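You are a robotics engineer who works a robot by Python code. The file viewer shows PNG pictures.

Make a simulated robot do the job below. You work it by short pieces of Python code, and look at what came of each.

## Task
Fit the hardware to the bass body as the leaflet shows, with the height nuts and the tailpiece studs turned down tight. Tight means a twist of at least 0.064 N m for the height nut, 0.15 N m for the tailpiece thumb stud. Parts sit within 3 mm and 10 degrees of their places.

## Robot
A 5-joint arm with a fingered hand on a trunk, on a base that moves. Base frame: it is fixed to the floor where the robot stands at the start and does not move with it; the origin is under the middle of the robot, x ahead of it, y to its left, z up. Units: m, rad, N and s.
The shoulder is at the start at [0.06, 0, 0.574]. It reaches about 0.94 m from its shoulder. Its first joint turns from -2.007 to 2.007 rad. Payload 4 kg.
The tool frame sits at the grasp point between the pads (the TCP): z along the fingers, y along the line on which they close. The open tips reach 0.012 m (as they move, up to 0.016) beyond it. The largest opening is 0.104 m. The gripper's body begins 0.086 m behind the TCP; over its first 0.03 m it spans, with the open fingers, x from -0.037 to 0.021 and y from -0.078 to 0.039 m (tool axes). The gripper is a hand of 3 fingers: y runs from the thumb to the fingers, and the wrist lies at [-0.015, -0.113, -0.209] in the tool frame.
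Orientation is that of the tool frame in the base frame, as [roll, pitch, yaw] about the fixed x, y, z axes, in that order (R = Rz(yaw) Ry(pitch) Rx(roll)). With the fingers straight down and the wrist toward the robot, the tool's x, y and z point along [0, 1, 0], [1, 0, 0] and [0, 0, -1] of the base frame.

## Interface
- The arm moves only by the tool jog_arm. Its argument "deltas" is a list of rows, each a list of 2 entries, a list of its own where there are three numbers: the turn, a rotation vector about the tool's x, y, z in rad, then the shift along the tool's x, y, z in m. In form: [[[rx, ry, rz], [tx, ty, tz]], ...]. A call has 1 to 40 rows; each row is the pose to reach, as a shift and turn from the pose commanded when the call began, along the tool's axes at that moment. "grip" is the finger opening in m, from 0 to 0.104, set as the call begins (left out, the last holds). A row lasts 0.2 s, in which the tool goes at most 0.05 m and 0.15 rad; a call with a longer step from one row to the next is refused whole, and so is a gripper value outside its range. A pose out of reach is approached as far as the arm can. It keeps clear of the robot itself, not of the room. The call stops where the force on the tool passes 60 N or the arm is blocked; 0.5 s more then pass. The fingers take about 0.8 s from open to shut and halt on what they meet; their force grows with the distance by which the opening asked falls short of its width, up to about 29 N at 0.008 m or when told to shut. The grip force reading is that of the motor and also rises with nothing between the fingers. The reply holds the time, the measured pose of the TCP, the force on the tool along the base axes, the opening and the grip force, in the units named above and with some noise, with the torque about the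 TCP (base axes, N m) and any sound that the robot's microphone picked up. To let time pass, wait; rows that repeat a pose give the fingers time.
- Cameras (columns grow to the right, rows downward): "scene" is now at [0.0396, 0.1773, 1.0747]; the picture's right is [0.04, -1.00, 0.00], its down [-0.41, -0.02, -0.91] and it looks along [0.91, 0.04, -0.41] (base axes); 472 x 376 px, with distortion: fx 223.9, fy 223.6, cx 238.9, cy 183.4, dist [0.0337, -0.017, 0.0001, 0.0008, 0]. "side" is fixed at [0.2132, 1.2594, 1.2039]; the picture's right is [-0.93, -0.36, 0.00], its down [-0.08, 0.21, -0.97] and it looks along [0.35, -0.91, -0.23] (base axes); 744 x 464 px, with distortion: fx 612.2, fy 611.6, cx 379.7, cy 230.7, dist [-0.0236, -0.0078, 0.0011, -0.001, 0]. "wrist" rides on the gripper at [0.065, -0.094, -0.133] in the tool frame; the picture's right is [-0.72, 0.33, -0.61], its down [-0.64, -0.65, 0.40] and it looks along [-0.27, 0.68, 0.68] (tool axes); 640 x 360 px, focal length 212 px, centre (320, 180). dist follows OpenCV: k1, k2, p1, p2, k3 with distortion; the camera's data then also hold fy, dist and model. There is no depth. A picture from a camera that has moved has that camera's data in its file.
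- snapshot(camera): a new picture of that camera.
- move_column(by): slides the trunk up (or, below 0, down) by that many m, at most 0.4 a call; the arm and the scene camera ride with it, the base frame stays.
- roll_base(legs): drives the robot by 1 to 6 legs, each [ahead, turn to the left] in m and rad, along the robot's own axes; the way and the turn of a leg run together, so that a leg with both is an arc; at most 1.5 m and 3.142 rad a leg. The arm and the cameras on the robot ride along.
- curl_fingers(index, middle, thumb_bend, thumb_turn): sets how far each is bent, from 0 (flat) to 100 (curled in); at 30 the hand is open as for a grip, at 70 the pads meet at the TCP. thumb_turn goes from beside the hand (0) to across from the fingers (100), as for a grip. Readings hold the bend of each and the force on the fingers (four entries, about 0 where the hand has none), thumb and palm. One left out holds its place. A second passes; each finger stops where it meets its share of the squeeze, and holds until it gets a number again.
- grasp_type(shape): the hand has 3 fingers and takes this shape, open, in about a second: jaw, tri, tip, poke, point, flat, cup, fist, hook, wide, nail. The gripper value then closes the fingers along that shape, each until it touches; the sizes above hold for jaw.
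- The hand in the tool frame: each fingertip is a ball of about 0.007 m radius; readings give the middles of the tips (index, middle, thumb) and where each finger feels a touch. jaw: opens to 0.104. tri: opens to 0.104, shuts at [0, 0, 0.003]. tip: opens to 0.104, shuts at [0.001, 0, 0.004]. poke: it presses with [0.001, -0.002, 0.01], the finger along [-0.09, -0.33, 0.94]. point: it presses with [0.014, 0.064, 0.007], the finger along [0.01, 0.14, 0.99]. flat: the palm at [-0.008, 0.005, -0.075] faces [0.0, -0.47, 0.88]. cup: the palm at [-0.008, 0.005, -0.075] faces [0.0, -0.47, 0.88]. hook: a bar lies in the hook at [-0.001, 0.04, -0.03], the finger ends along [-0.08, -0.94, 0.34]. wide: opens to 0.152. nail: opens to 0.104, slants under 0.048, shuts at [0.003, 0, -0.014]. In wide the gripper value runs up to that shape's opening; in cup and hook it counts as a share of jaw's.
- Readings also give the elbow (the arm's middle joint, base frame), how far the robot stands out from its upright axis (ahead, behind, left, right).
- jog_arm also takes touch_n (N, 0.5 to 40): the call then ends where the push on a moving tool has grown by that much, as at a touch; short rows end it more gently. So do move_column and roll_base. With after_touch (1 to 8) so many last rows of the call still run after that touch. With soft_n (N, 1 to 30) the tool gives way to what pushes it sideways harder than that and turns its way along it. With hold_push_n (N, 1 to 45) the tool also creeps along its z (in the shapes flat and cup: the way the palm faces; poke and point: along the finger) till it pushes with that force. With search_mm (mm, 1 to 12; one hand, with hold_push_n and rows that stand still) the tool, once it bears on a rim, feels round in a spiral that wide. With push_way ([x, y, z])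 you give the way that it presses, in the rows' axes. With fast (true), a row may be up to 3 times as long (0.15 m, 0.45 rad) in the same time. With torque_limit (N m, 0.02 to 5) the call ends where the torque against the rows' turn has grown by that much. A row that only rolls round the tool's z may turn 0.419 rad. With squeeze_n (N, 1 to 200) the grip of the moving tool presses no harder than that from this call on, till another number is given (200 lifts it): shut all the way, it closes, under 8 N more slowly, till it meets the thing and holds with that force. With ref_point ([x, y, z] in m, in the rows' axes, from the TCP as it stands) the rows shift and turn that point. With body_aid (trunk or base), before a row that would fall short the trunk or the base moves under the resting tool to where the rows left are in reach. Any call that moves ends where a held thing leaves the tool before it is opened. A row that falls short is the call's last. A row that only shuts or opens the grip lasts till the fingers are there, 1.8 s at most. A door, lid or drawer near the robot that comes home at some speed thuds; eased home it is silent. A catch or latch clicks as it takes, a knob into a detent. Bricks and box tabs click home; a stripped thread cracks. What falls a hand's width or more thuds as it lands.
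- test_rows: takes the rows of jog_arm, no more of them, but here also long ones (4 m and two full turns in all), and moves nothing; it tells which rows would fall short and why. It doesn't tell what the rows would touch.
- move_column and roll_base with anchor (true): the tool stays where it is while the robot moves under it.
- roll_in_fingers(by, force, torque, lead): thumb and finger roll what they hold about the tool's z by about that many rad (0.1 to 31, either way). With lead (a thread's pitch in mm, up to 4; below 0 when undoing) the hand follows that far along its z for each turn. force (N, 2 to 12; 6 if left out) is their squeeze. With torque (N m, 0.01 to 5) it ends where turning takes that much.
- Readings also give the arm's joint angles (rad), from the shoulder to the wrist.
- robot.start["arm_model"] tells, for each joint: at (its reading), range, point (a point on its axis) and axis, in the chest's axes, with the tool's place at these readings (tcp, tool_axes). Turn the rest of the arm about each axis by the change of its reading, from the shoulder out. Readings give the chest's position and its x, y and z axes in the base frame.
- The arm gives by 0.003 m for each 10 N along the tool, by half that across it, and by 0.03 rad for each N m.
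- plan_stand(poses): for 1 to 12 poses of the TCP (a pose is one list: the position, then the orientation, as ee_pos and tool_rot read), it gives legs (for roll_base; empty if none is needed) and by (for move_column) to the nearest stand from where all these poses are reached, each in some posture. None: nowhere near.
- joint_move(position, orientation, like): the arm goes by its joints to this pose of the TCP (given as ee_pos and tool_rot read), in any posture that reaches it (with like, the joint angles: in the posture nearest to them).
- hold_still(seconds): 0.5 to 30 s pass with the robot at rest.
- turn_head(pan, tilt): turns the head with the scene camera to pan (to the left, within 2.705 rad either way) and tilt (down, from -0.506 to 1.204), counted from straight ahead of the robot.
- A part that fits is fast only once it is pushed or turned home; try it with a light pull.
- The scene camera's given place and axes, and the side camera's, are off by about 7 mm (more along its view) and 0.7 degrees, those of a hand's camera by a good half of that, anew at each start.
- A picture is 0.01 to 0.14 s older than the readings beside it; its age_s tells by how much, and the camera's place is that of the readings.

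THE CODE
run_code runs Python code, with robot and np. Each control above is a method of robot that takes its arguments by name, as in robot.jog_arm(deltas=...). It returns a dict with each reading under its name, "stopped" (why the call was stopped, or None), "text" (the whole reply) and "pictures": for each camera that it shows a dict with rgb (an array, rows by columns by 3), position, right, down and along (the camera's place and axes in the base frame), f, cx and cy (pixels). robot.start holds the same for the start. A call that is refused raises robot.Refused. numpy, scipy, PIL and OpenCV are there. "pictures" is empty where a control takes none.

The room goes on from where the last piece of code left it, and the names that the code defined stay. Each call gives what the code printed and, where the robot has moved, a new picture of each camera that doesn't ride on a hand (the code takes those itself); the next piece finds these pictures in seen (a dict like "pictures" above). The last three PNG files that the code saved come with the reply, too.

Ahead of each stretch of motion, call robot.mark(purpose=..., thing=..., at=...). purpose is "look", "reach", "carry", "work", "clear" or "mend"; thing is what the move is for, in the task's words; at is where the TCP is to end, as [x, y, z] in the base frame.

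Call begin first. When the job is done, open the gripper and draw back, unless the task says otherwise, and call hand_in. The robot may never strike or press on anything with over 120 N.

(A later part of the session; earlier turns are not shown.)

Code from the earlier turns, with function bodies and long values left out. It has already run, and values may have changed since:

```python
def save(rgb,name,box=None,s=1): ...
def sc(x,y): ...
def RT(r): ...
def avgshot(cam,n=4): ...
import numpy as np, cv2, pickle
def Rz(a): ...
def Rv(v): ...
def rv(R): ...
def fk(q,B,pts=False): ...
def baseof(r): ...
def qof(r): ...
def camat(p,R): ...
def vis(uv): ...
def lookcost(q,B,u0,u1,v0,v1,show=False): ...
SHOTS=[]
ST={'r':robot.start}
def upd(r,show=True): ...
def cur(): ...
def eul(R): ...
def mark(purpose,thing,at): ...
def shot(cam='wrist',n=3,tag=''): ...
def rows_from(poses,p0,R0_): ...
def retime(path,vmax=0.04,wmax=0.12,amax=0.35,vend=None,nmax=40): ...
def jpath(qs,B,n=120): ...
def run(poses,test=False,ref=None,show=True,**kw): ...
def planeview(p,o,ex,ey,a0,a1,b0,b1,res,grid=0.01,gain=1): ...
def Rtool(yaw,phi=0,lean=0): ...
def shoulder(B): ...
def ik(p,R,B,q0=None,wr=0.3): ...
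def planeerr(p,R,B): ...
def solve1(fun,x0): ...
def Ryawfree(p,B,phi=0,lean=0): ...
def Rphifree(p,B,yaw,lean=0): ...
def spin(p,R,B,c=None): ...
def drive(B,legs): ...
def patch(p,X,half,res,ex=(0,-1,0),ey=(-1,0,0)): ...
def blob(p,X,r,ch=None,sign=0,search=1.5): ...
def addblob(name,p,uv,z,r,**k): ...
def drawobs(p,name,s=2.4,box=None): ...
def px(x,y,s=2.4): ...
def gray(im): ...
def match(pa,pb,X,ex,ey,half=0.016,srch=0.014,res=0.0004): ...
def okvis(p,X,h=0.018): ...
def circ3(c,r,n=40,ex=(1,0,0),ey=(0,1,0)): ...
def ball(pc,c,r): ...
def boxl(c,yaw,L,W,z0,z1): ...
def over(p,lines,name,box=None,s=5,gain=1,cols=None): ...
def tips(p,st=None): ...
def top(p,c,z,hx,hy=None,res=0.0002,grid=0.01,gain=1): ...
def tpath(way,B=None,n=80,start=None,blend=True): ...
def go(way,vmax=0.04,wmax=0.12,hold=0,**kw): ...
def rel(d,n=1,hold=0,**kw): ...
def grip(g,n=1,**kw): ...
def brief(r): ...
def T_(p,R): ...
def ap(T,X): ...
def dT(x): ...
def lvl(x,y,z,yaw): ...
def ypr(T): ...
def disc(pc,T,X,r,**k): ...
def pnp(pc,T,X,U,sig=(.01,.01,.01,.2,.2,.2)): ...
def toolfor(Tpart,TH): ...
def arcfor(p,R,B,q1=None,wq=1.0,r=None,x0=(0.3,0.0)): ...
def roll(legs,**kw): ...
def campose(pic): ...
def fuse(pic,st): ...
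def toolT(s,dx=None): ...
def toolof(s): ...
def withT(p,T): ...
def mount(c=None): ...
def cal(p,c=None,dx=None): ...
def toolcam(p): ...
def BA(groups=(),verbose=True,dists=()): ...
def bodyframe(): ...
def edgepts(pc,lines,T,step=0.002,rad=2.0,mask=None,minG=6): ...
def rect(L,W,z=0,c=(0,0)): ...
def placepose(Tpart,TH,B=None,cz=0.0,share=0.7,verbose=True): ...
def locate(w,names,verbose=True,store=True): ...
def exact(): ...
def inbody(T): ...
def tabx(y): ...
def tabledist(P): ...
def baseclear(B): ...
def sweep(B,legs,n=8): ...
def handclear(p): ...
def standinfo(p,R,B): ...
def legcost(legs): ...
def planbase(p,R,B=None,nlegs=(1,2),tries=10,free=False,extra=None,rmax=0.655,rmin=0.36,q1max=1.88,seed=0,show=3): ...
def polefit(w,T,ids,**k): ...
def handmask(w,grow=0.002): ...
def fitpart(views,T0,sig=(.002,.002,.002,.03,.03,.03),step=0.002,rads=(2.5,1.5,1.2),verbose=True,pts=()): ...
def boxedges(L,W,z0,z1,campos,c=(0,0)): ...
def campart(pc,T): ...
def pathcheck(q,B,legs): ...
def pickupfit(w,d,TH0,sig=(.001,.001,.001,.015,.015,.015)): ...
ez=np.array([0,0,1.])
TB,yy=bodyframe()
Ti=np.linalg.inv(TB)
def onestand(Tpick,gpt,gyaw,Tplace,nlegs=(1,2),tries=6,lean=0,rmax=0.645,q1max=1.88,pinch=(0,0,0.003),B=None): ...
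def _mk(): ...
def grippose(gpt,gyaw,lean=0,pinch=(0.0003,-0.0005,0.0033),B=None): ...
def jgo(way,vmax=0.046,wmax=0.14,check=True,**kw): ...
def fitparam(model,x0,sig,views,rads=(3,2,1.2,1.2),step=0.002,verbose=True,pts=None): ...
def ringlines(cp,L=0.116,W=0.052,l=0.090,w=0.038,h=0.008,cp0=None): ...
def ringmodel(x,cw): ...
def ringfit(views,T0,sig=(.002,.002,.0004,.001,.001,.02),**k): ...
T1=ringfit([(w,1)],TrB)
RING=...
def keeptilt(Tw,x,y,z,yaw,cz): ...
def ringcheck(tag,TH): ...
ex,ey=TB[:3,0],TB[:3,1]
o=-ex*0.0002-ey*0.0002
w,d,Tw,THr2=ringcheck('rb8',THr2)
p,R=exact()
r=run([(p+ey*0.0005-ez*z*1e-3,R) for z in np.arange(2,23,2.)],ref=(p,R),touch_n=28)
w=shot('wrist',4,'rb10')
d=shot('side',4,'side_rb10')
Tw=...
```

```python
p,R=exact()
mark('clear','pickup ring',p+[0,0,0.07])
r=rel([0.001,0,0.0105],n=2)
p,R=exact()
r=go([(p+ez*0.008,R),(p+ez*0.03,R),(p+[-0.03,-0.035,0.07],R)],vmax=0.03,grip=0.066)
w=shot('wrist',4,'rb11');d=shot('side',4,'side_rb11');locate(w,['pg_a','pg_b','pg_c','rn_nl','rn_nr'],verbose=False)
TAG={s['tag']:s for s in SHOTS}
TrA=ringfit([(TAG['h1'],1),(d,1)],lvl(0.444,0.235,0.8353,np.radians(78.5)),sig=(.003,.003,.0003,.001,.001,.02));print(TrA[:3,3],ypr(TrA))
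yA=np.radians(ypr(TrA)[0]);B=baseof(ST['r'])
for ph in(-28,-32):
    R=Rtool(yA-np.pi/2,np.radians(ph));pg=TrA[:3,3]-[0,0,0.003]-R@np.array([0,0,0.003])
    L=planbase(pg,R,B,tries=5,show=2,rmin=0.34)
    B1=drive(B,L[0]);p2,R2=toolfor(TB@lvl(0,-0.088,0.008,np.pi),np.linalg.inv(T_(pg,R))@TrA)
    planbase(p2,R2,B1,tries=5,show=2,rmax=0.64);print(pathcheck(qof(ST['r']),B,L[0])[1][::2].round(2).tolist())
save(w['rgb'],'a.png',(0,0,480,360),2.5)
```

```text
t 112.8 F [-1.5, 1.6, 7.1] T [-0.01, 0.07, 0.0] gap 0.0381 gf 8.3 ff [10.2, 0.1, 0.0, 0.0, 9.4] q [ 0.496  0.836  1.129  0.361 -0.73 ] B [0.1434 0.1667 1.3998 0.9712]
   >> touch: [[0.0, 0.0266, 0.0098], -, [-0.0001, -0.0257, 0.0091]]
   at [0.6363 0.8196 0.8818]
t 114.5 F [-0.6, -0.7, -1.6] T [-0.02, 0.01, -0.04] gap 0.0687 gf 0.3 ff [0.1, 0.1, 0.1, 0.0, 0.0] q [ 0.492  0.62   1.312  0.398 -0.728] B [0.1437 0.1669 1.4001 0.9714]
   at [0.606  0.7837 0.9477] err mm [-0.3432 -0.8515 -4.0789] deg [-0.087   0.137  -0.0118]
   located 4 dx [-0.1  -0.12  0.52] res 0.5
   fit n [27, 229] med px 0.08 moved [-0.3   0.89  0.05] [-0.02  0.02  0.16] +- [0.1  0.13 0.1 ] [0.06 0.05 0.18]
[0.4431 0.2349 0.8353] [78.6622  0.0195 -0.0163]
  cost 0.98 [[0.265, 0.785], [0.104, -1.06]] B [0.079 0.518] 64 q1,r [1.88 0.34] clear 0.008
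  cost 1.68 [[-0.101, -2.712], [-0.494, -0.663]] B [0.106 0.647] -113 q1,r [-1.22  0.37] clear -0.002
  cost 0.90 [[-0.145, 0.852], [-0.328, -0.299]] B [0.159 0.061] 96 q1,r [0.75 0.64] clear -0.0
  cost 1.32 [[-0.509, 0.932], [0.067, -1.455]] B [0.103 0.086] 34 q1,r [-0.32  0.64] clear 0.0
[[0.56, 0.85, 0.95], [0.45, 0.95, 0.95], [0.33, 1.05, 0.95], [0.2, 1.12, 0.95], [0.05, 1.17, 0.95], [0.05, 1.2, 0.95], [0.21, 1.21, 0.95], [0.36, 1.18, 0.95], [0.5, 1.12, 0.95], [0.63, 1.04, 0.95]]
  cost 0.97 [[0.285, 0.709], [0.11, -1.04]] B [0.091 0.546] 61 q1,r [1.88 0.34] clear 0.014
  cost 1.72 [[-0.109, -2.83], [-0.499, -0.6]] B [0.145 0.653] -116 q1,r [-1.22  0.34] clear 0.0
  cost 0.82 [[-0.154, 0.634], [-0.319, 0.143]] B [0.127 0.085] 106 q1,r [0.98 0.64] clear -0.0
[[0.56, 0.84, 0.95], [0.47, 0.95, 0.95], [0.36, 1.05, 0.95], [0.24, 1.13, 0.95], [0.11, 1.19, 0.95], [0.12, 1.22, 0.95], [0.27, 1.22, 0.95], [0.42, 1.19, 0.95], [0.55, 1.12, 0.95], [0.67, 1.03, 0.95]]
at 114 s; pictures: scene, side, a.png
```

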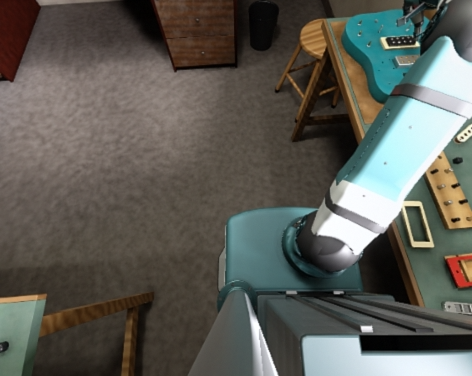

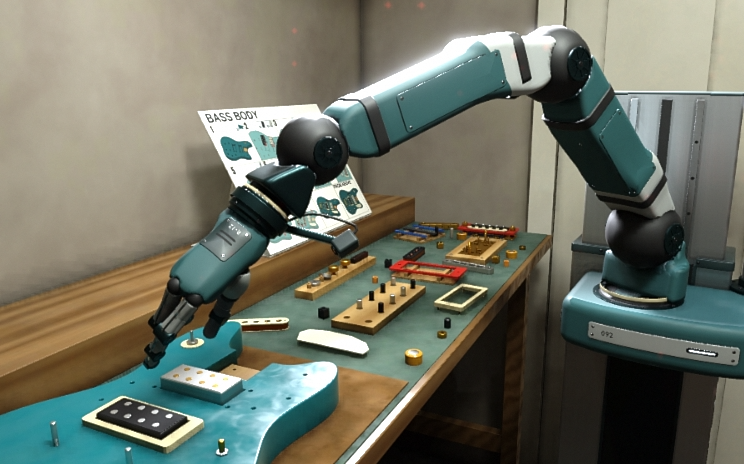

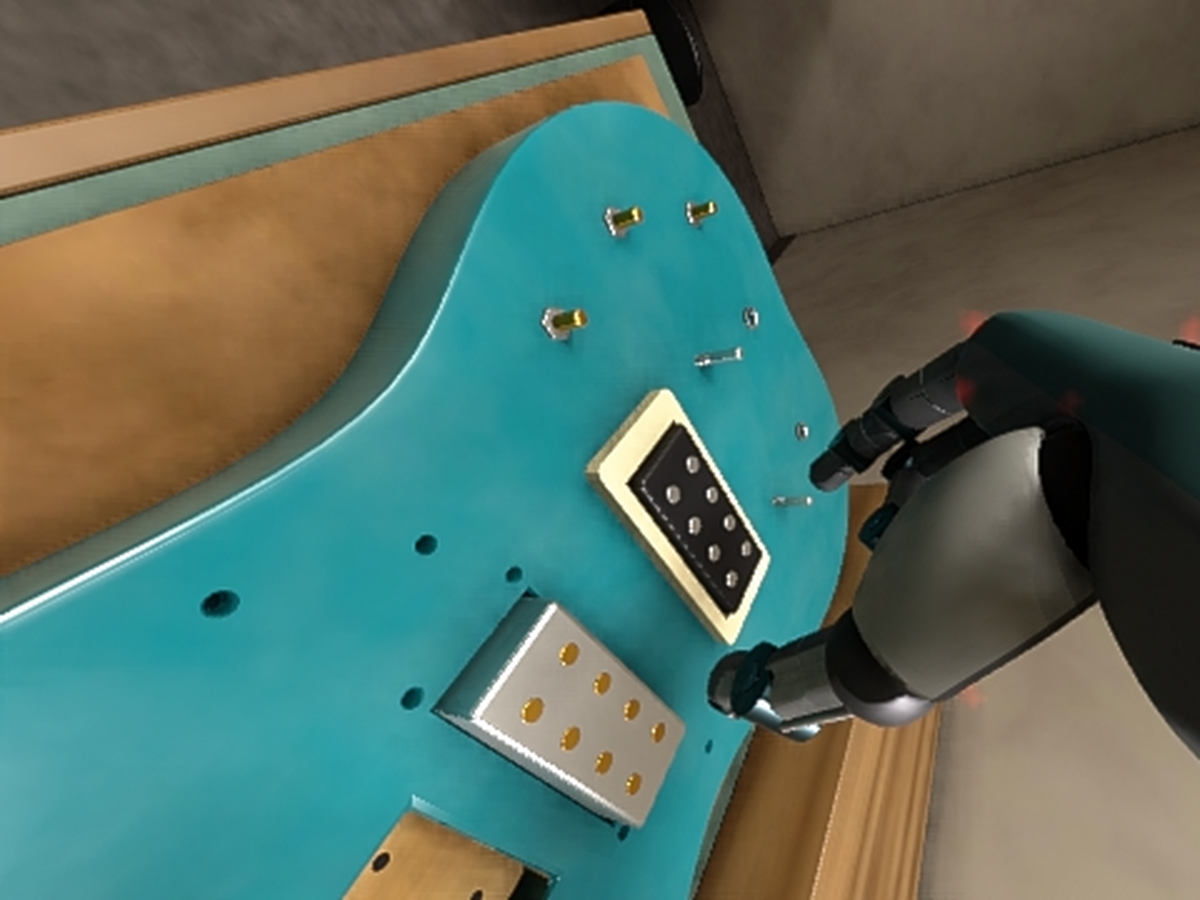

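```python
def fetch(pg,R,hover,thing,purpose='reach',zdrive=0.935,grip=None,legs=None,via=True,**pk):
    """arm to the posture that the next stand needs, then drive; ends `hover` above pg"""
    B=baseof(ST['r']);q=qof(ST['r'])
    if legs is None: legs=planbase(pg,R,B,show=1,**pk)[0]
    B1=drive(B,legs);p,R1,_=spin(np.array([pg[0],pg[1],max(zdrive,pg[2]+hover)]),R,B1);qf,e1,e2=ik(p,R1,B1);assert e1<5e-4
    path=jpath([q,qf],B);c1=min(handclear(p) for p,_ in path);c2,P_=pathcheck(qf,B,legs)
    print('   swing clear %.3f minz %.3f, drive clear %.3f'%(c1,min(p[2] for p,_ in path),c2),P_[::4].round(2).tolist());assert min(c1,c2)>-0.005
    mark(purpose,thing,pg)
    r=run(retime(path,0.046,0.14),ref=exact(),show=False,**({} if grip is None else dict(grip=grip)));brief(r)
    return roll(legs)
R=Rtool(yA-np.pi/2,np.radians(-30));pg=TrA[:3,3]-[0,0,0.003]-R@np.array([0,0,0.003])
r=fetch(pg,R,0.09,'pickup ring',tries=6,nlegs=(2,),rmin=0.35,q1max=1.86)
pg,R=grippose(TrA[:3,3]-[0,0,0.0028],yA-np.pi/2)
r=go([(pg+[0,0,0.035],R)],vmax=0.03,grip=0.064)
w=shot('wrist',4,'ra1');d=shot('side',4,'side_ra1')
T1=ringfit([(w,1)],TrA);print(T1[:3,3],ypr(T1))
over(w,[ball(cal(w),x,0.007) for x in tips(w)]+[ap(T1,l) for l in RING],'a.png',(100,60,460,360),3,1.0)
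```

```text
cost 1.01 [[0.289, 0.782], [0.104, -1.106]] B [0.076 0.54 ] 62 q1,r [1.86 0.35] clear 0.011
   swing clear -0.038 minz 0.935, drive clear 0.085 [[0.6, 0.06, 0.94], [0.62, 0.32, 0.94], [0.55, 0.57, 0.94], [0.54, 0.51, 0.94], [0.51, 0.34, 0.94]]
Traceback (most recent call last):
  File "code63", line 13, in <module>
    r=fetch(pg,R,0.09,'pickup ring',tries=6,nlegs=(2,),rmin=0.35,q1max=1.86)
  File "code63", line 8, in fetch
    print('   swing clear %.3f minz %.3f, drive clear %.3f'%(c1,min(p[2] for p,_ in path),c2),P_[::4].round(2).tolist());assert min(c1,c2)>-0.005
                                                                                                                                ^^^^^^^^^^^^^^^^^
AssertionError
at 114 s; pictures: none, as the robot has not moved
```

```python
def swing(q,qf,B,zmin=0.925):
    best=None
    for k in(0.5,0.7,0.3,0.9,0.1,1.0,0.0,1.2,-0.2):
        for up in(0,0.05,0.1):
            qm=q+(qf-q)*np.array([.5,k,k,k,.5])+np.array([0,-up,0,up,0])
            path=jpath([q,qm,qf],B,80);c=min(handclear(p) for p,_ in path);z=min(p[2] for p,_ in path)
            if c>0.005 and z>min(zmin,path[0][0][2]-0.003,path[-1][0][2]-0.003): return path,c,z
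    raise RuntimeError('no swing')
def fetch(pg,R,hover,thing,purpose='reach',zdrive=0.935,grip=None,legs=None,first=True,**pk):
    """arm to the posture that the next stand needs, then drive; ends `hover` above pg"""
    B=baseof(ST['r']);q=qof(ST['r'])
    if legs is None: legs=planbase(pg,R,B,show=1,**pk)[0]
    B1=drive(B,legs);p,R1,_=spin(np.array([pg[0],pg[1],max(zdrive,pg[2]+hover)]),R,B1);qf,e1,e2=ik(p,R1,B1);assert e1<5e-4
    c2,P_=pathcheck(qf if first else q,B,legs);path,c1,z=swing(q,qf,B if first else B1)
    print('   swing clear %.3f minz %.3f, drive clear %.3f'%(c1,z,c2),P_[::4].round(2).tolist());assert min(c1,c2)>-0.005
    mark(purpose,thing,pg)
    if not first:
        r=roll(legs);path,c1,z=swing(qof(r),ik(*spin(p,R,baseof(r))[:2],baseof(r))[0],baseof(r))
    r=run(retime(path,0.046,0.14),ref=exact(),show=False,**({} if grip is None else dict(grip=grip)));brief(r)
    return roll(legs) if first else r
r=fetch(pg,R,0.09,'pickup ring',legs=[[0.289,0.782],[0.104,-1.106]])
pg,R=grippose(TrA[:3,3]-[0,0,0.0028],yA-np.pi/2)
r=go([(pg+[0,0,0.035],R)],vmax=0.03,grip=0.064)
w=shot('wrist',4,'ra1');d=shot('side',4,'side_ra1')
T1=ringfit([(w,1)],TrA);print(T1[:3,3],ypr(T1))
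over(w,[ball(cal(w),x,0.007) for x in tips(w)]+[ap(T1,l) for l in RING],'a.png',(100,60,460,360),3,1.0)
```

```text
swing clear 0.007 minz 0.935, drive clear 0.084 [[0.6, 0.06, 0.94], [0.62, 0.32, 0.94], [0.55, 0.57, 0.94], [0.54, 0.51, 0.94], [0.51, 0.34, 0.94]]
t 119.1 F [0.3, -0.5, 0.5] T [0.01, -0.05, 0.01] gap 0.0688 gf 0.0 ff [0.0, 0.0, 0.1, 0.0, 0.0] q [ 1.861  0.002  2.217  0.112 -0.766] B [0.1437 0.167  1.4    0.9714]
t 124.5 F [-0.5, -0.3, 0.7] T [-0.02, -0.05, -0.02] gap 0.0688 gf 0.1 ff [0.0, 0.0, 0.0, 0.0, 0.0] q [ 1.864  0.002  2.217  0.112 -0.768] B [0.0788 0.5385 1.0725 0.973 ]
   base err mm [ 2.3668 -2.0044] deg -0.19762061734789427 tcp [0.442  0.2337 0.9391]
   slant -30.1
t 126.0 F [-0.2, 0.6, 0.4] T [-0.02, -0.01, 0.05] gap 0.0667 gf 0.0 ff [0.0, 0.1, 0.0, 0.1, 0.0] q [ 1.857  0.138  2.292 -0.099 -0.763] B [0.0787 0.5385 1.0735 0.973 ]
   at [0.4442 0.2363 0.8703] err mm [ 0.382   0.187  -0.2167] deg [-0.0516 -0.24   -0.139 ]
   fit n [206] med px 0.07 moved [ 0.27 -0.65 -0.08] [-0.   -0.    0.01] +- [0.13 0.13 0.17] [0.06 0.05 0.1 ]
[0.4438 0.235  0.8353] [78.669   0.0149 -0.0178]
at 126 s; pictures: scene, side, a.png
```

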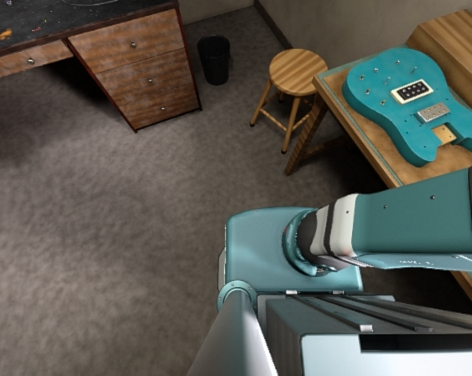

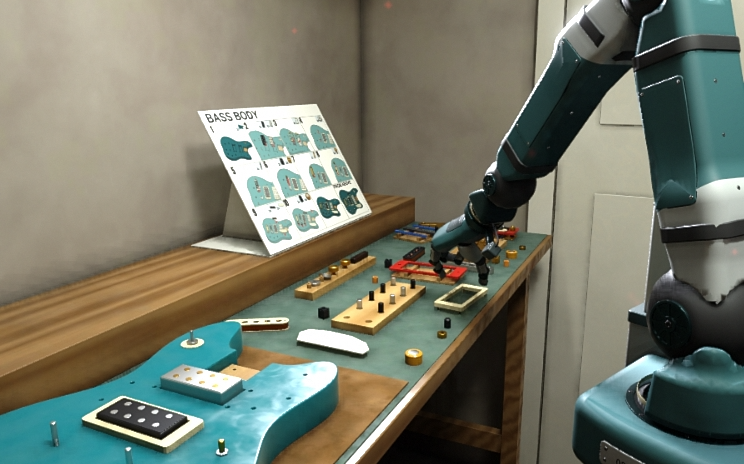

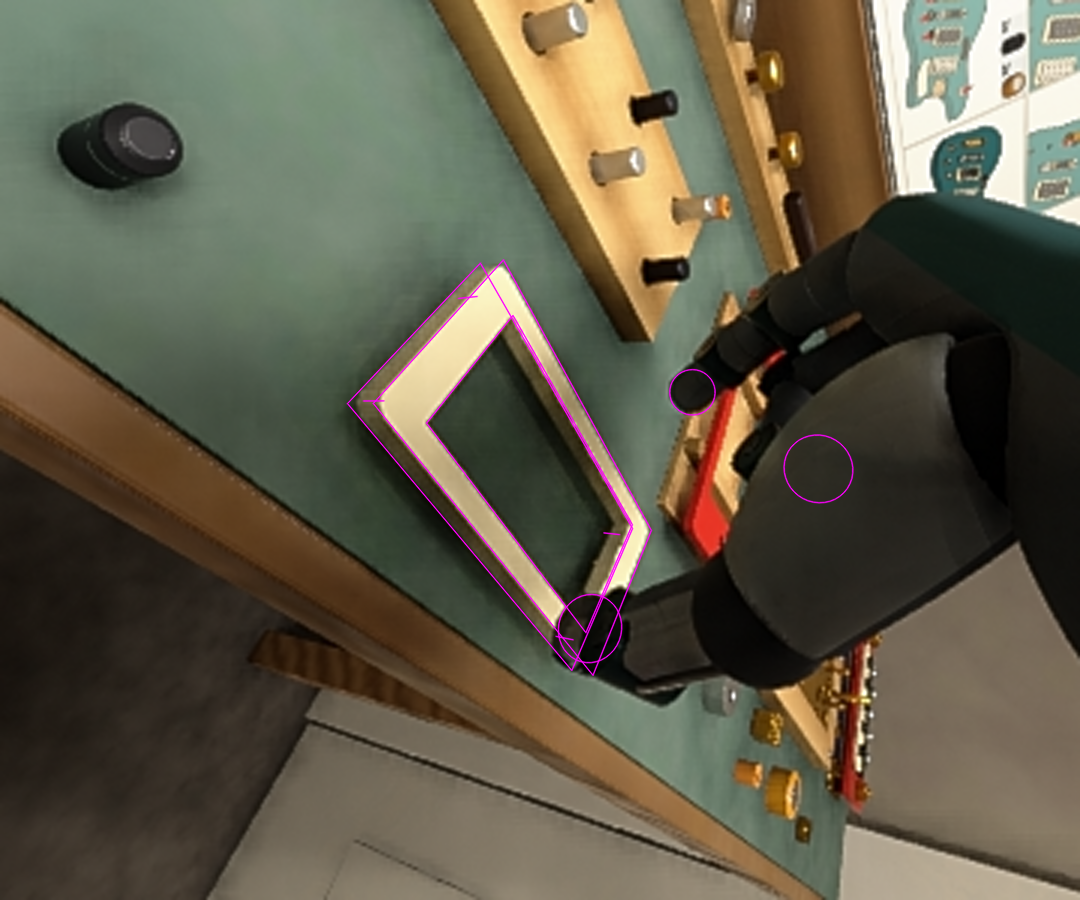

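```python
TrA=T1
pg,R=grippose(TrA[:3,3]-[0,0,0.0028],np.radians(ypr(TrA)[0]-90))
r=go([(pg,R)],vmax=0.012,touch_n=4)
w=shot('wrist',4,'ra2');T1=ringfit([(w,1)],TrA);tp=[ap(np.linalg.inv(T1),x)*1e3 for x in tips(w)];print(tp)
assert np.linalg.norm(T1[:3,3]-TrA[:3,3])<0.002 and abs(tp[0][1]+tp[2][1])<3 and -5<tp[0][2]<-2
THr=np.linalg.inv(toolT(w))@T1
r=grip(0.0,squeeze_n=10)
assert 0.046<r['finger_gap']<0.058
p,R=exact()
mark('carry','pickup ring',ap(TB,[0,-.088,0.008]))
r=go([(p+[0,0,0.03],R),(p+[0.01,0.01,0.10],R)],vmax=0.03)
w=shot('wrist',4,'ra3');d=shot('side',4,'side_ra3')
Tw=ringfit([(w,1),(d,.7)],toolT(w)@THr,sig=(.0005,.0015,.0007,.02,.02,.02));THr=np.linalg.inv(toolT(w))@Tw;print(ypr(Tw))
over(w,[ball(cal(w),x,0.007) for x in tips(w)]+[ap(Tw,l) for l in RING],'a.png',(220,110,400,310),4,1.0)
p2,R2=toolfor(TB@lvl(0,-0.088,0.008,np.pi),THr)
L=planbase(p2,R2,tries=8,nlegs=(2,),rmax=0.635)
```

```text
slant -30.0
t 127.9 F [0.1, -0.4, 0.3] T [0.02, 0.03, 0.0] gap 0.0667 gf 0.2 ff [0.0, 0.0, 0.0, 0.1, 0.1] q [ 1.857  0.223  2.311 -0.194 -0.764] B [0.0788 0.5384 1.0734 0.973 ]
   at [0.4438 0.2367 0.8358] err mm [-0.6964  0.4569  0.3596] deg [ 0.2131  0.1823 -0.0434]
   fit n [150] med px 0.08 moved [-0.03  0.35  0.68] [-0.03  0.    0.1 ] +- [0.16 0.21 0.18] [0.06 0.06 0.16]
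[array([ -0.9741, -39.5568,  -4.4526]), array([17.7346,  4.0657, 45.1381]), array([ 1.0834, 38.8316, -2.8482])]
t 129.2 F [0.1, -0.8, 0.0] T [0.0, 0.04, 0.0] gap 0.0497 gf 9.8 ff [5.7, 0.1, 0.0, 0.0, 5.7] q [ 1.857  0.223  2.311 -0.194 -0.764] B [0.0788 0.5384 1.0734 0.973 ]
   >> mean force: [0.03, 0.02, 0.03] | touch: [[0.0004, 0.0263, 0.0034], -, [0.0005, -0.0274, 0.0031]]
   tips [[0.0, 0.0321, 0.0044], [-0.0091, -0.0031, -0.0491], [0.0001, -0.0337, 0.0032]] ff [5.7, 0.1, 0.0, 0.0, 5.7, 0.1]
t 131.0 F [-0.5, 0.1, 0.0] T [-0.02, -0.03, -0.01] gap 0.0488 gf 10.2 ff [9.3, 0.0, 0.0, 0.0, 9.3] q [ 1.826  0.005  2.222  0.112 -0.768] B [0.0788 0.5384 1.0734 0.973 ]
   >> touch: [[0.0004, 0.0269, 0.0038], -, [0.0006, -0.0268, 0.0025]]
   at [0.454  0.2489 0.9352] err mm [ 0.1273  2.1244 -0.8317] deg [-0.1075  0.0593  0.2769]
   fit n [143, 192] med px 0.13 moved [ 0.15 -0.16  0.41] [-0.47  0.3  -0.42] +- [0.18 0.22 0.19] [0.16 0.17 0.22]
[80.2898  0.4349 -0.4809]
  cost 0.89 [[-0.14, 0.825], [-0.337, -0.166]] B [0.149 0.076] 99 q1,r [0.83 0.63] clear -0.0
  cost 1.31 [[-0.479, 0.12], [0.336, -1.474]] B [0.151 0.24 ] -16 q1,r [-1.18  0.52] clear 0.0
at 131 s; pictures: scene, side, a.png
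```

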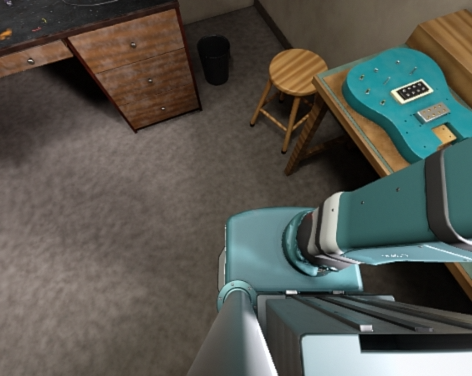

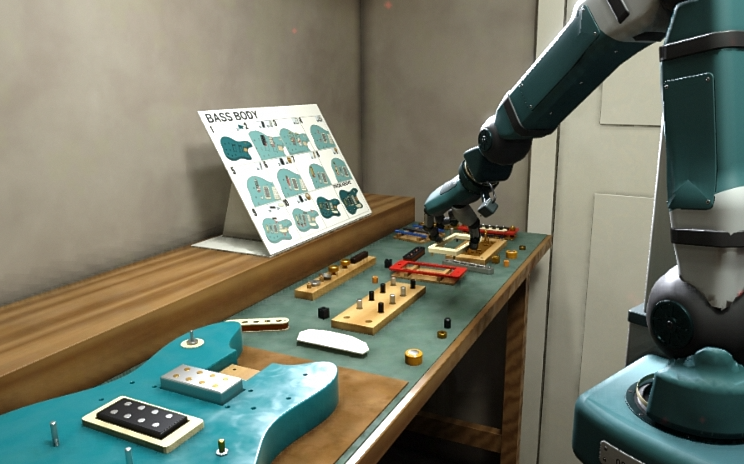

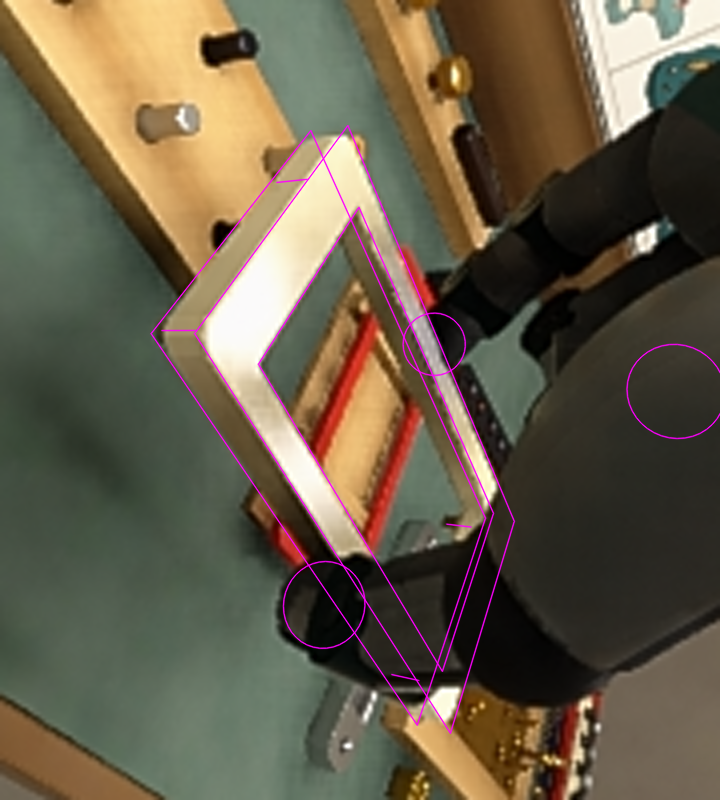

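```python
c,P_=pathcheck(qof(ST['r']),baseof(ST['r']),L[0]);print(c,P_[::4].round(2).tolist());assert c>0
r=roll(L[0])
p2,R2=placepose(TB@lvl(0,-0.088,0.035,np.pi),THr,cz=-0.015,share=1)
p,R=exact()
r=jgo([(np.array([0.635,0.4,0.937]),R),(p2+[-0.003,-0.05,0.024],R2),(p2,R2)],vmax=0.044)
def ringcheck(tag,TH,marks=('pg_a','pg_b','pg_c'),sig=(.001,.001,.001,.01,.03,.01)):
    w=shot('wrist',4,tag);d=shot('side',4,'side_'+tag)
    locate(w,marks,verbose=False)
    Tw=toolT(w)@TH;print(inbody(Tw))
    Tw=ringfit([(w,1),(d,1)],Tw,sig=sig,rads=(2,1.5,1.2));print(inbody(Tw))
    print((ap(Ti@Tw,[[a*.053,b*.02,-.015] for a in(-1,1) for b in(-1,1)])+[0,.088,0])*1e3)
    over(d,[ap(Tw,l) for l in RING],'a.png',(130,325,280,430),7,1.3)
    return w,d,Tw,np.linalg.inv(toolT(w))@Tw
w,d,Tw,THr=ringcheck('ra4',THr,('pg_a','pg_b','pg_c','rn_nl','rn_nr'))
```

```text
0.07215912165354228 [[0.47, 0.27, 0.94], [0.52, 0.36, 0.94], [0.54, 0.46, 0.94], [0.57, 0.36, 0.94], [0.6, 0.2, 0.94]]
t 135.4 F [0.5, -0.3, 0.1] T [0.03, -0.04, -0.04] gap 0.0487 gf 9.2 ff [9.2, 0.0, 0.1, 0.1, 9.3] q [ 1.824  0.005  2.22   0.112 -0.766] B [0.1475 0.0835 1.7337 0.9724]
   >> touch: [[0.0003, 0.0265, 0.0039], -, [-0.0009, -0.0273, 0.0023]]
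   base err mm [-1.2759  7.1701] deg 0.05104799263525349 tcp [0.622  0.085  0.9352]
   tilt -0.38 yaw 0.00 deg left
   path clear 0.065 min z 0.899
t 139.5 F [0.4, -0.1, -0.9] T [0.0, -0.02, 0.0] gap 0.0485 gf 10.0 ff [9.2, 0.1, 0.0, 0.0, 9.2] q [ 0.841  0.836  1.07   0.449 -0.775] B [0.1477 0.083  1.7337 0.9724]
   >> touch: [[0.0002, 0.0279, 0.0041], -, [-0.001, -0.0257, 0.0023]]
   at [0.6289 0.7302 0.8989] err mm [ 0.597  -1.2289  0.1852] deg [-0.2684  0.1362 -0.0447]
   located 5 dx [ 0.14 -0.01  0.49] res 0.19
xyz [  0.74 -89.14  34.69] ypr [179.95   0.21   0.48]
   fit n [138, 208] med px 0.16 moved [-0.86 -0.71 -0.21] [ 0.71 -0.04  1.03] +- [0.08 0.06 0.05] [0.11 0.07 0.11]
xyz [  1.61 -88.43  34.47] ypr [-179.03    0.16    1.19]
[[ 54.3091  20.1552  19.2063]
 [ 54.9866 -19.8304  20.0383]
 [-51.6752  18.3534  18.9148]
 [-50.9977 -21.6322  19.7468]]
at 139 s; pictures: scene, side, a.png
```

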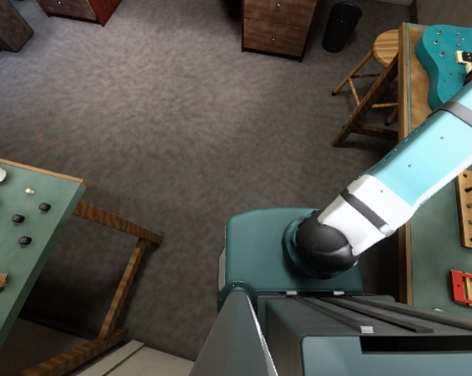

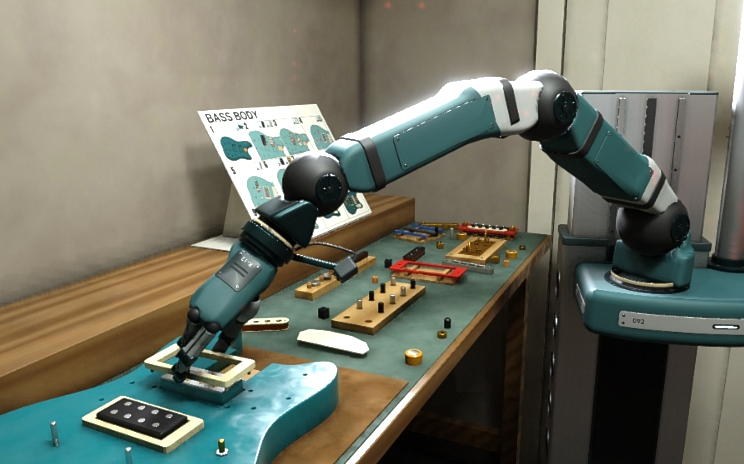

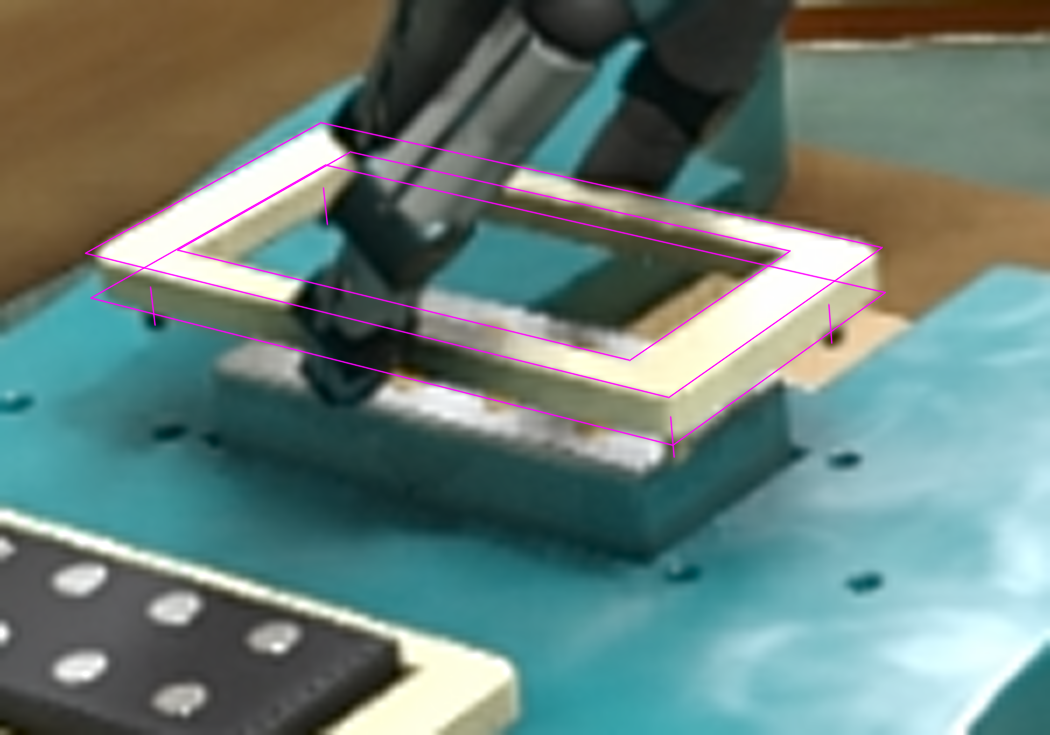

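```python
BIAS=np.linalg.inv(dT(np.array([-0.0004,0.0002,0,np.radians(0.8),0,0])))
print(inbody(Tw@BIAS))
p2,R2=placepose(TB@lvl(0.0002,-0.0881,0.0245,np.pi),THr@BIAS,cz=-0.012,share=0.8)
mark('carry','pickup ring',p2-[0,0,0.011])
e=exact();r=run([((p2+e[0])/2+[0,0,0.001],R2),(p2+ez*0.001,R2),(p2,R2)],ref=e)
w,d,Tw,THr=ringcheck('ra5',THr,('pg_a','pg_b','pg_c','rn_nl','rn_nr'));print(inbody(Tw@BIAS))
```

```text
xyz [  1.21 -88.23  34.47] ypr [-179.03    0.16    0.39]
   tilt 0.54 yaw 0.14 deg left
t 140.6 F [-0.4, 0.2, 0.0] T [0.0, -0.02, 0.02] gap 0.0485 gf 10.1 ff [9.4, 0.0, 0.0, 0.1, 9.4] q [ 0.84   0.843  1.086  0.419 -0.754] B [0.1463 0.0833 1.7337 0.9711]
   >> touch: [[-0.0005, 0.0278, 0.0036], -, [0.0, -0.0258, 0.0031]]
   err mm [-1.5179  1.7608  1.2113] rot deg [ 0.0438 -0.0802  0.1395]
   located 5 dx [-0.02  0.17  0.21] res 0.27
xyz [  0.07 -87.26  24.77] ypr [-179.8    -0.34    0.39]
   fit n [139, 209] med px 0.15 moved [ 0.41 -0.11 -0.18] [-0.29 -0.32 -0.72] +- [0.08 0.06 0.05] [0.1  0.07 0.11]
xyz [ -0.35 -87.15  24.6 ] ypr [179.48  -0.66   0.11]
[[ 52.6577  20.3376   8.9463]
 [ 52.2936 -19.6606   9.0211]
 [-53.3308  21.3048  10.1712]
 [-53.6949 -18.6935  10.2461]]
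xyz [ -0.74 -86.95  24.6 ] ypr [179.48  -0.66  -0.69]
at 141 s; pictures: scene, side, a.png
```

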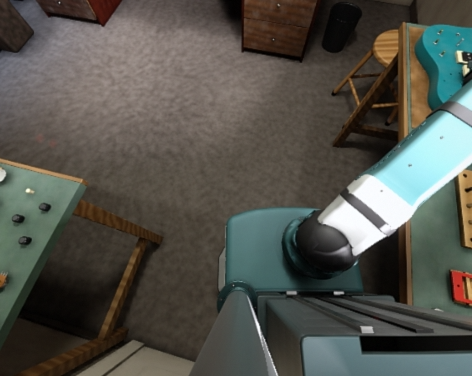

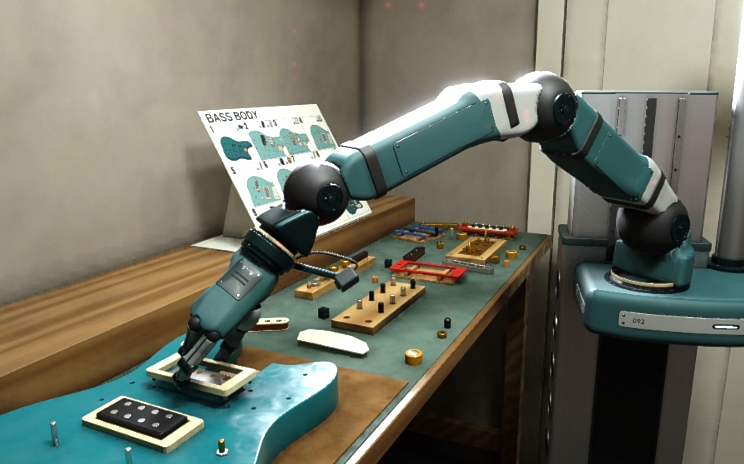

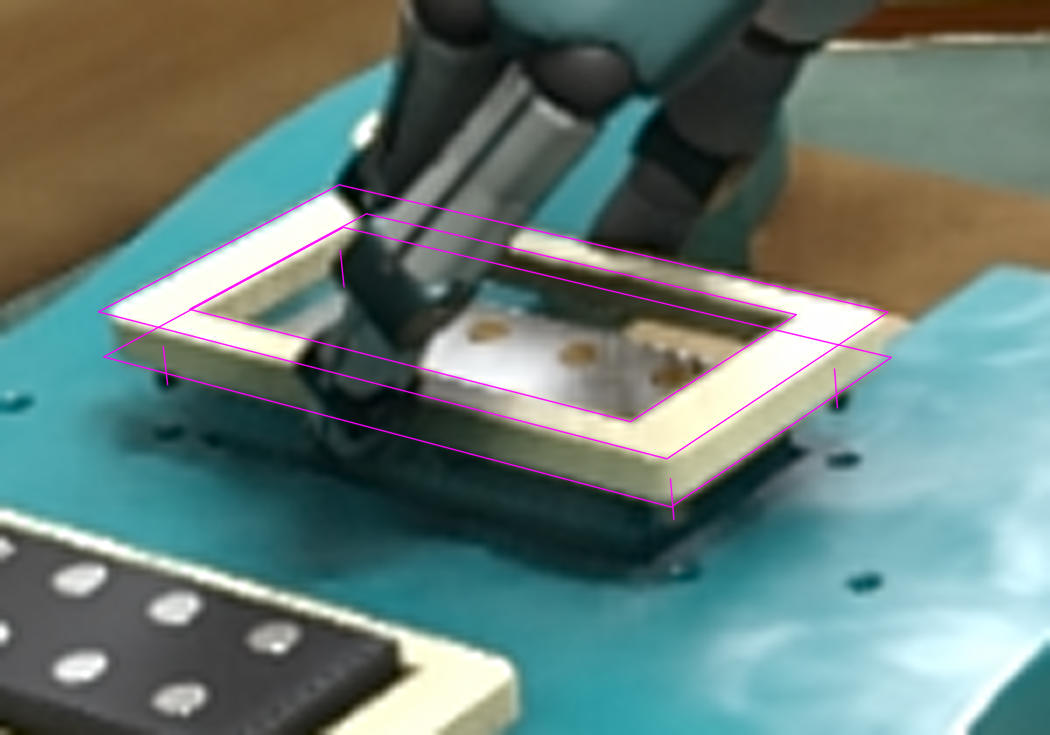

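```python
p,R=exact();o=ex*0.0008-ey*0.0010
r=run([(p+o-ez*z*1e-3,R) for z in(0,1,2.5,4.5,6.5,8.5,10,11.5,13,14.5,16)],ref=(p,R),touch_n=5)
w,d,Tw,THr2=ringcheck('ra6',THr);print(inbody(Tw@BIAS))
```

```text
t 143.3 F [-1.6, 0.0, 2.2] T [0.01, -0.03, 0.03] gap 0.0483 gf 10.2 ff [9.8, 0.0, 0.1, 0.1, 10.3] q [ 0.841  0.853  1.1    0.394 -0.756] B [0.1462 0.0832 1.7337 0.971 ]
   >> touch: [[-0.0005, 0.0278, 0.0041], -, [0.0002, -0.0261, 0.0028]] | stopped in row 11: the force on the tool changed by as much as was asked; the commanded pose now lies on the row's line, as far along as the tool got
   err mm [-0.7014 -0.5248  4.8393] rot deg [-0.1061 -0.02    0.0558]
   located 3 dx [-0.54 -0.07  0.36] res 0.1
xyz [  0.46 -88.05  13.42] ypr [179.49  -0.58   0.14]
   fit n [123, 191] med px 0.17 moved [ 0.1  -0.06  0.35] [-0.14  0.73  0.72] +- [0.09 0.07 0.05] [0.12 0.07 0.12]
xyz [  0.37 -87.98  13.77] ypr [-179.79    0.15   -0.01]
[[ 53.3324  20.2152  -1.0883]
 [ 53.4812 -19.7845  -1.0929]
 [-52.6665  19.8208  -1.3683]
 [-52.5177 -20.1789  -1.3728]]
xyz [ -0.03 -87.79  13.77] ypr [-179.79    0.15   -0.81]
at 143 s; pictures: scene, side, a.png
```

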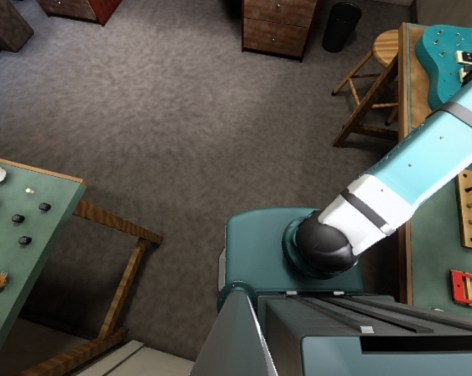

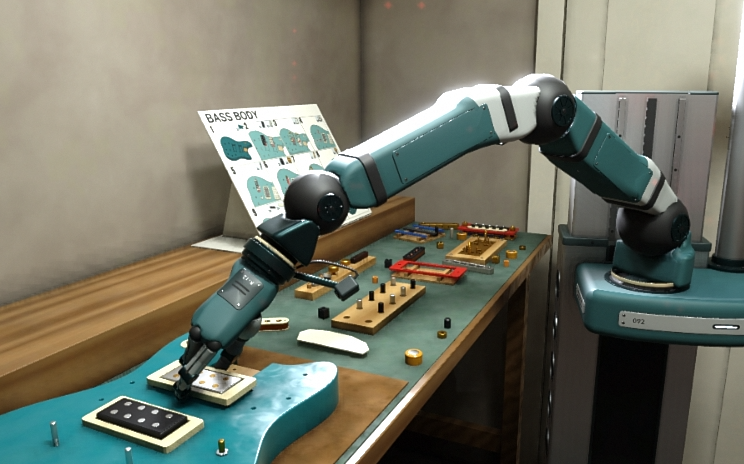

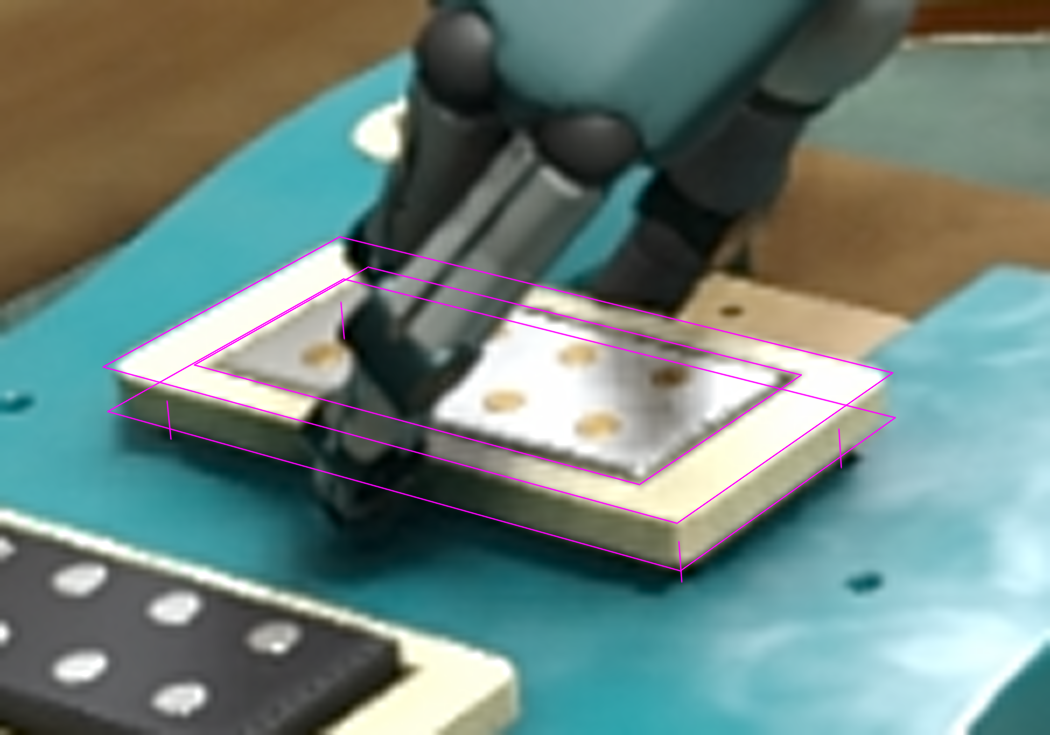

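```python
p,R=exact()
mark('work','pickup ring',p+[0,0,0.003])
r=run([(p+ez*0.001,R),(p+ez*0.002,R),(p+ez*0.008,R),(p+ez*0.0145,R)],ref=(p,R),grip=0.058,show=False);brief(r)
r=grip(0.036)
w=shot('wrist',3,'ra7');locate(w,['pg_a','pg_b'],verbose=False);tp=[ap(Ti,x)*1e3+[0,88,0] for x in tips(w)];print(tp)
p,R=exact();o=-ex*(tp[0][0]+tp[2][0])/2e3-ey*(tp[0][1]+tp[2][1])/2e3;h=(tp[0][2]+tp[2][2])/2-21.3;print(o,h)
r=run([(p+o-ez*z*1e-3,R) for z in np.r_[0.5,np.arange(2+h,23+h,2.)]],ref=(p,R),touch_n=28)
w=shot('wrist',4,'ra8');d=shot('side',4,'side_ra8');locate(w,['pg_a','pg_b'],verbose=False)
Tw=ringfit([(w,1),(d,1)],TB@lvl(0,-.088,0.008,np.pi),sig=(.001,.001,.002,.02,.02,.01),rads=(2,1.5,1.2));print(inbody(Tw))
over(d,[ap(TB@lvl(0,-.088,0.008,np.pi),l) for l in RING[:3]],'a.png',(130,325,280,430),7,1.3)
```

```text
t 144.6 F [-0.8, -0.4, 0.4] T [0.02, 0.01, 0.02] gap 0.0574 gf 0.2 ff [0.0, 0.1, 0.0, 0.0, 0.0] q [ 0.841  0.836  1.093  0.421 -0.756] B [0.1464 0.0834 1.7337 0.9711]
t 146.1 F [0.1, 0.1, 0.2] T [0.0, -0.01, 0.01] gap 0.0328 gf 0.0 ff [0.0, 0.1, 0.1, 0.0, 0.0] q [ 0.841  0.836  1.093  0.421 -0.756] B [0.1463 0.0833 1.7337 0.9711]
   >> mean force: [-0.03, -0.01, 0.01]
   tips [[0.0003, 0.0231, 0.0049], [-0.0096, -0.004, -0.0482], [0.0008, -0.0241, 0.0018]] ff [0.0, 0.1, 0.1, 0.0, 0.0, 0.0]
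   located 2 dx [-0.49 -0.59  0.75] res 0.12
[array([ 1.0306, 20.9656, 22.0248]), array([-16.5387,  -5.5269,  73.4203]), array([ -1.3675, -26.1908,  24.8919])]
[0.0004 0.0026 0.    ] 2.1583750539610875
t 148.8 F [-0.5, 0.2, 19.8] T [0.05, -0.07, -0.01] gap 0.0381 gf 0.0 ff [11.1, 0.0, 0.0, 0.0, 10.2] q [ 0.84   0.859  1.094  0.384 -0.756] B [0.1444 0.0826 1.7338 0.972 ]
   >> touch: [[0.0023, 0.0247, 0.0082], -, [0.0013, -0.0267, 0.0074]] | heard: snap
   err mm [-1.3805  0.6594 14.8285] rot deg [ 0.7829 -0.441   0.0262]
   located 2 dx [-1.38  0.07  0.45] res 0.11
   fit n [138, 198] med px 0.15 moved [-0.59  0.31  0.11] [ 0.66  0.07 -0.1 ] +- [0.08 0.05 0.05] [0.13 0.07 0.09]
xyz [  0.59 -88.31   8.11] ypr [179.9    0.07   0.66]
at 149 s; pictures: scene, side, a.png
```

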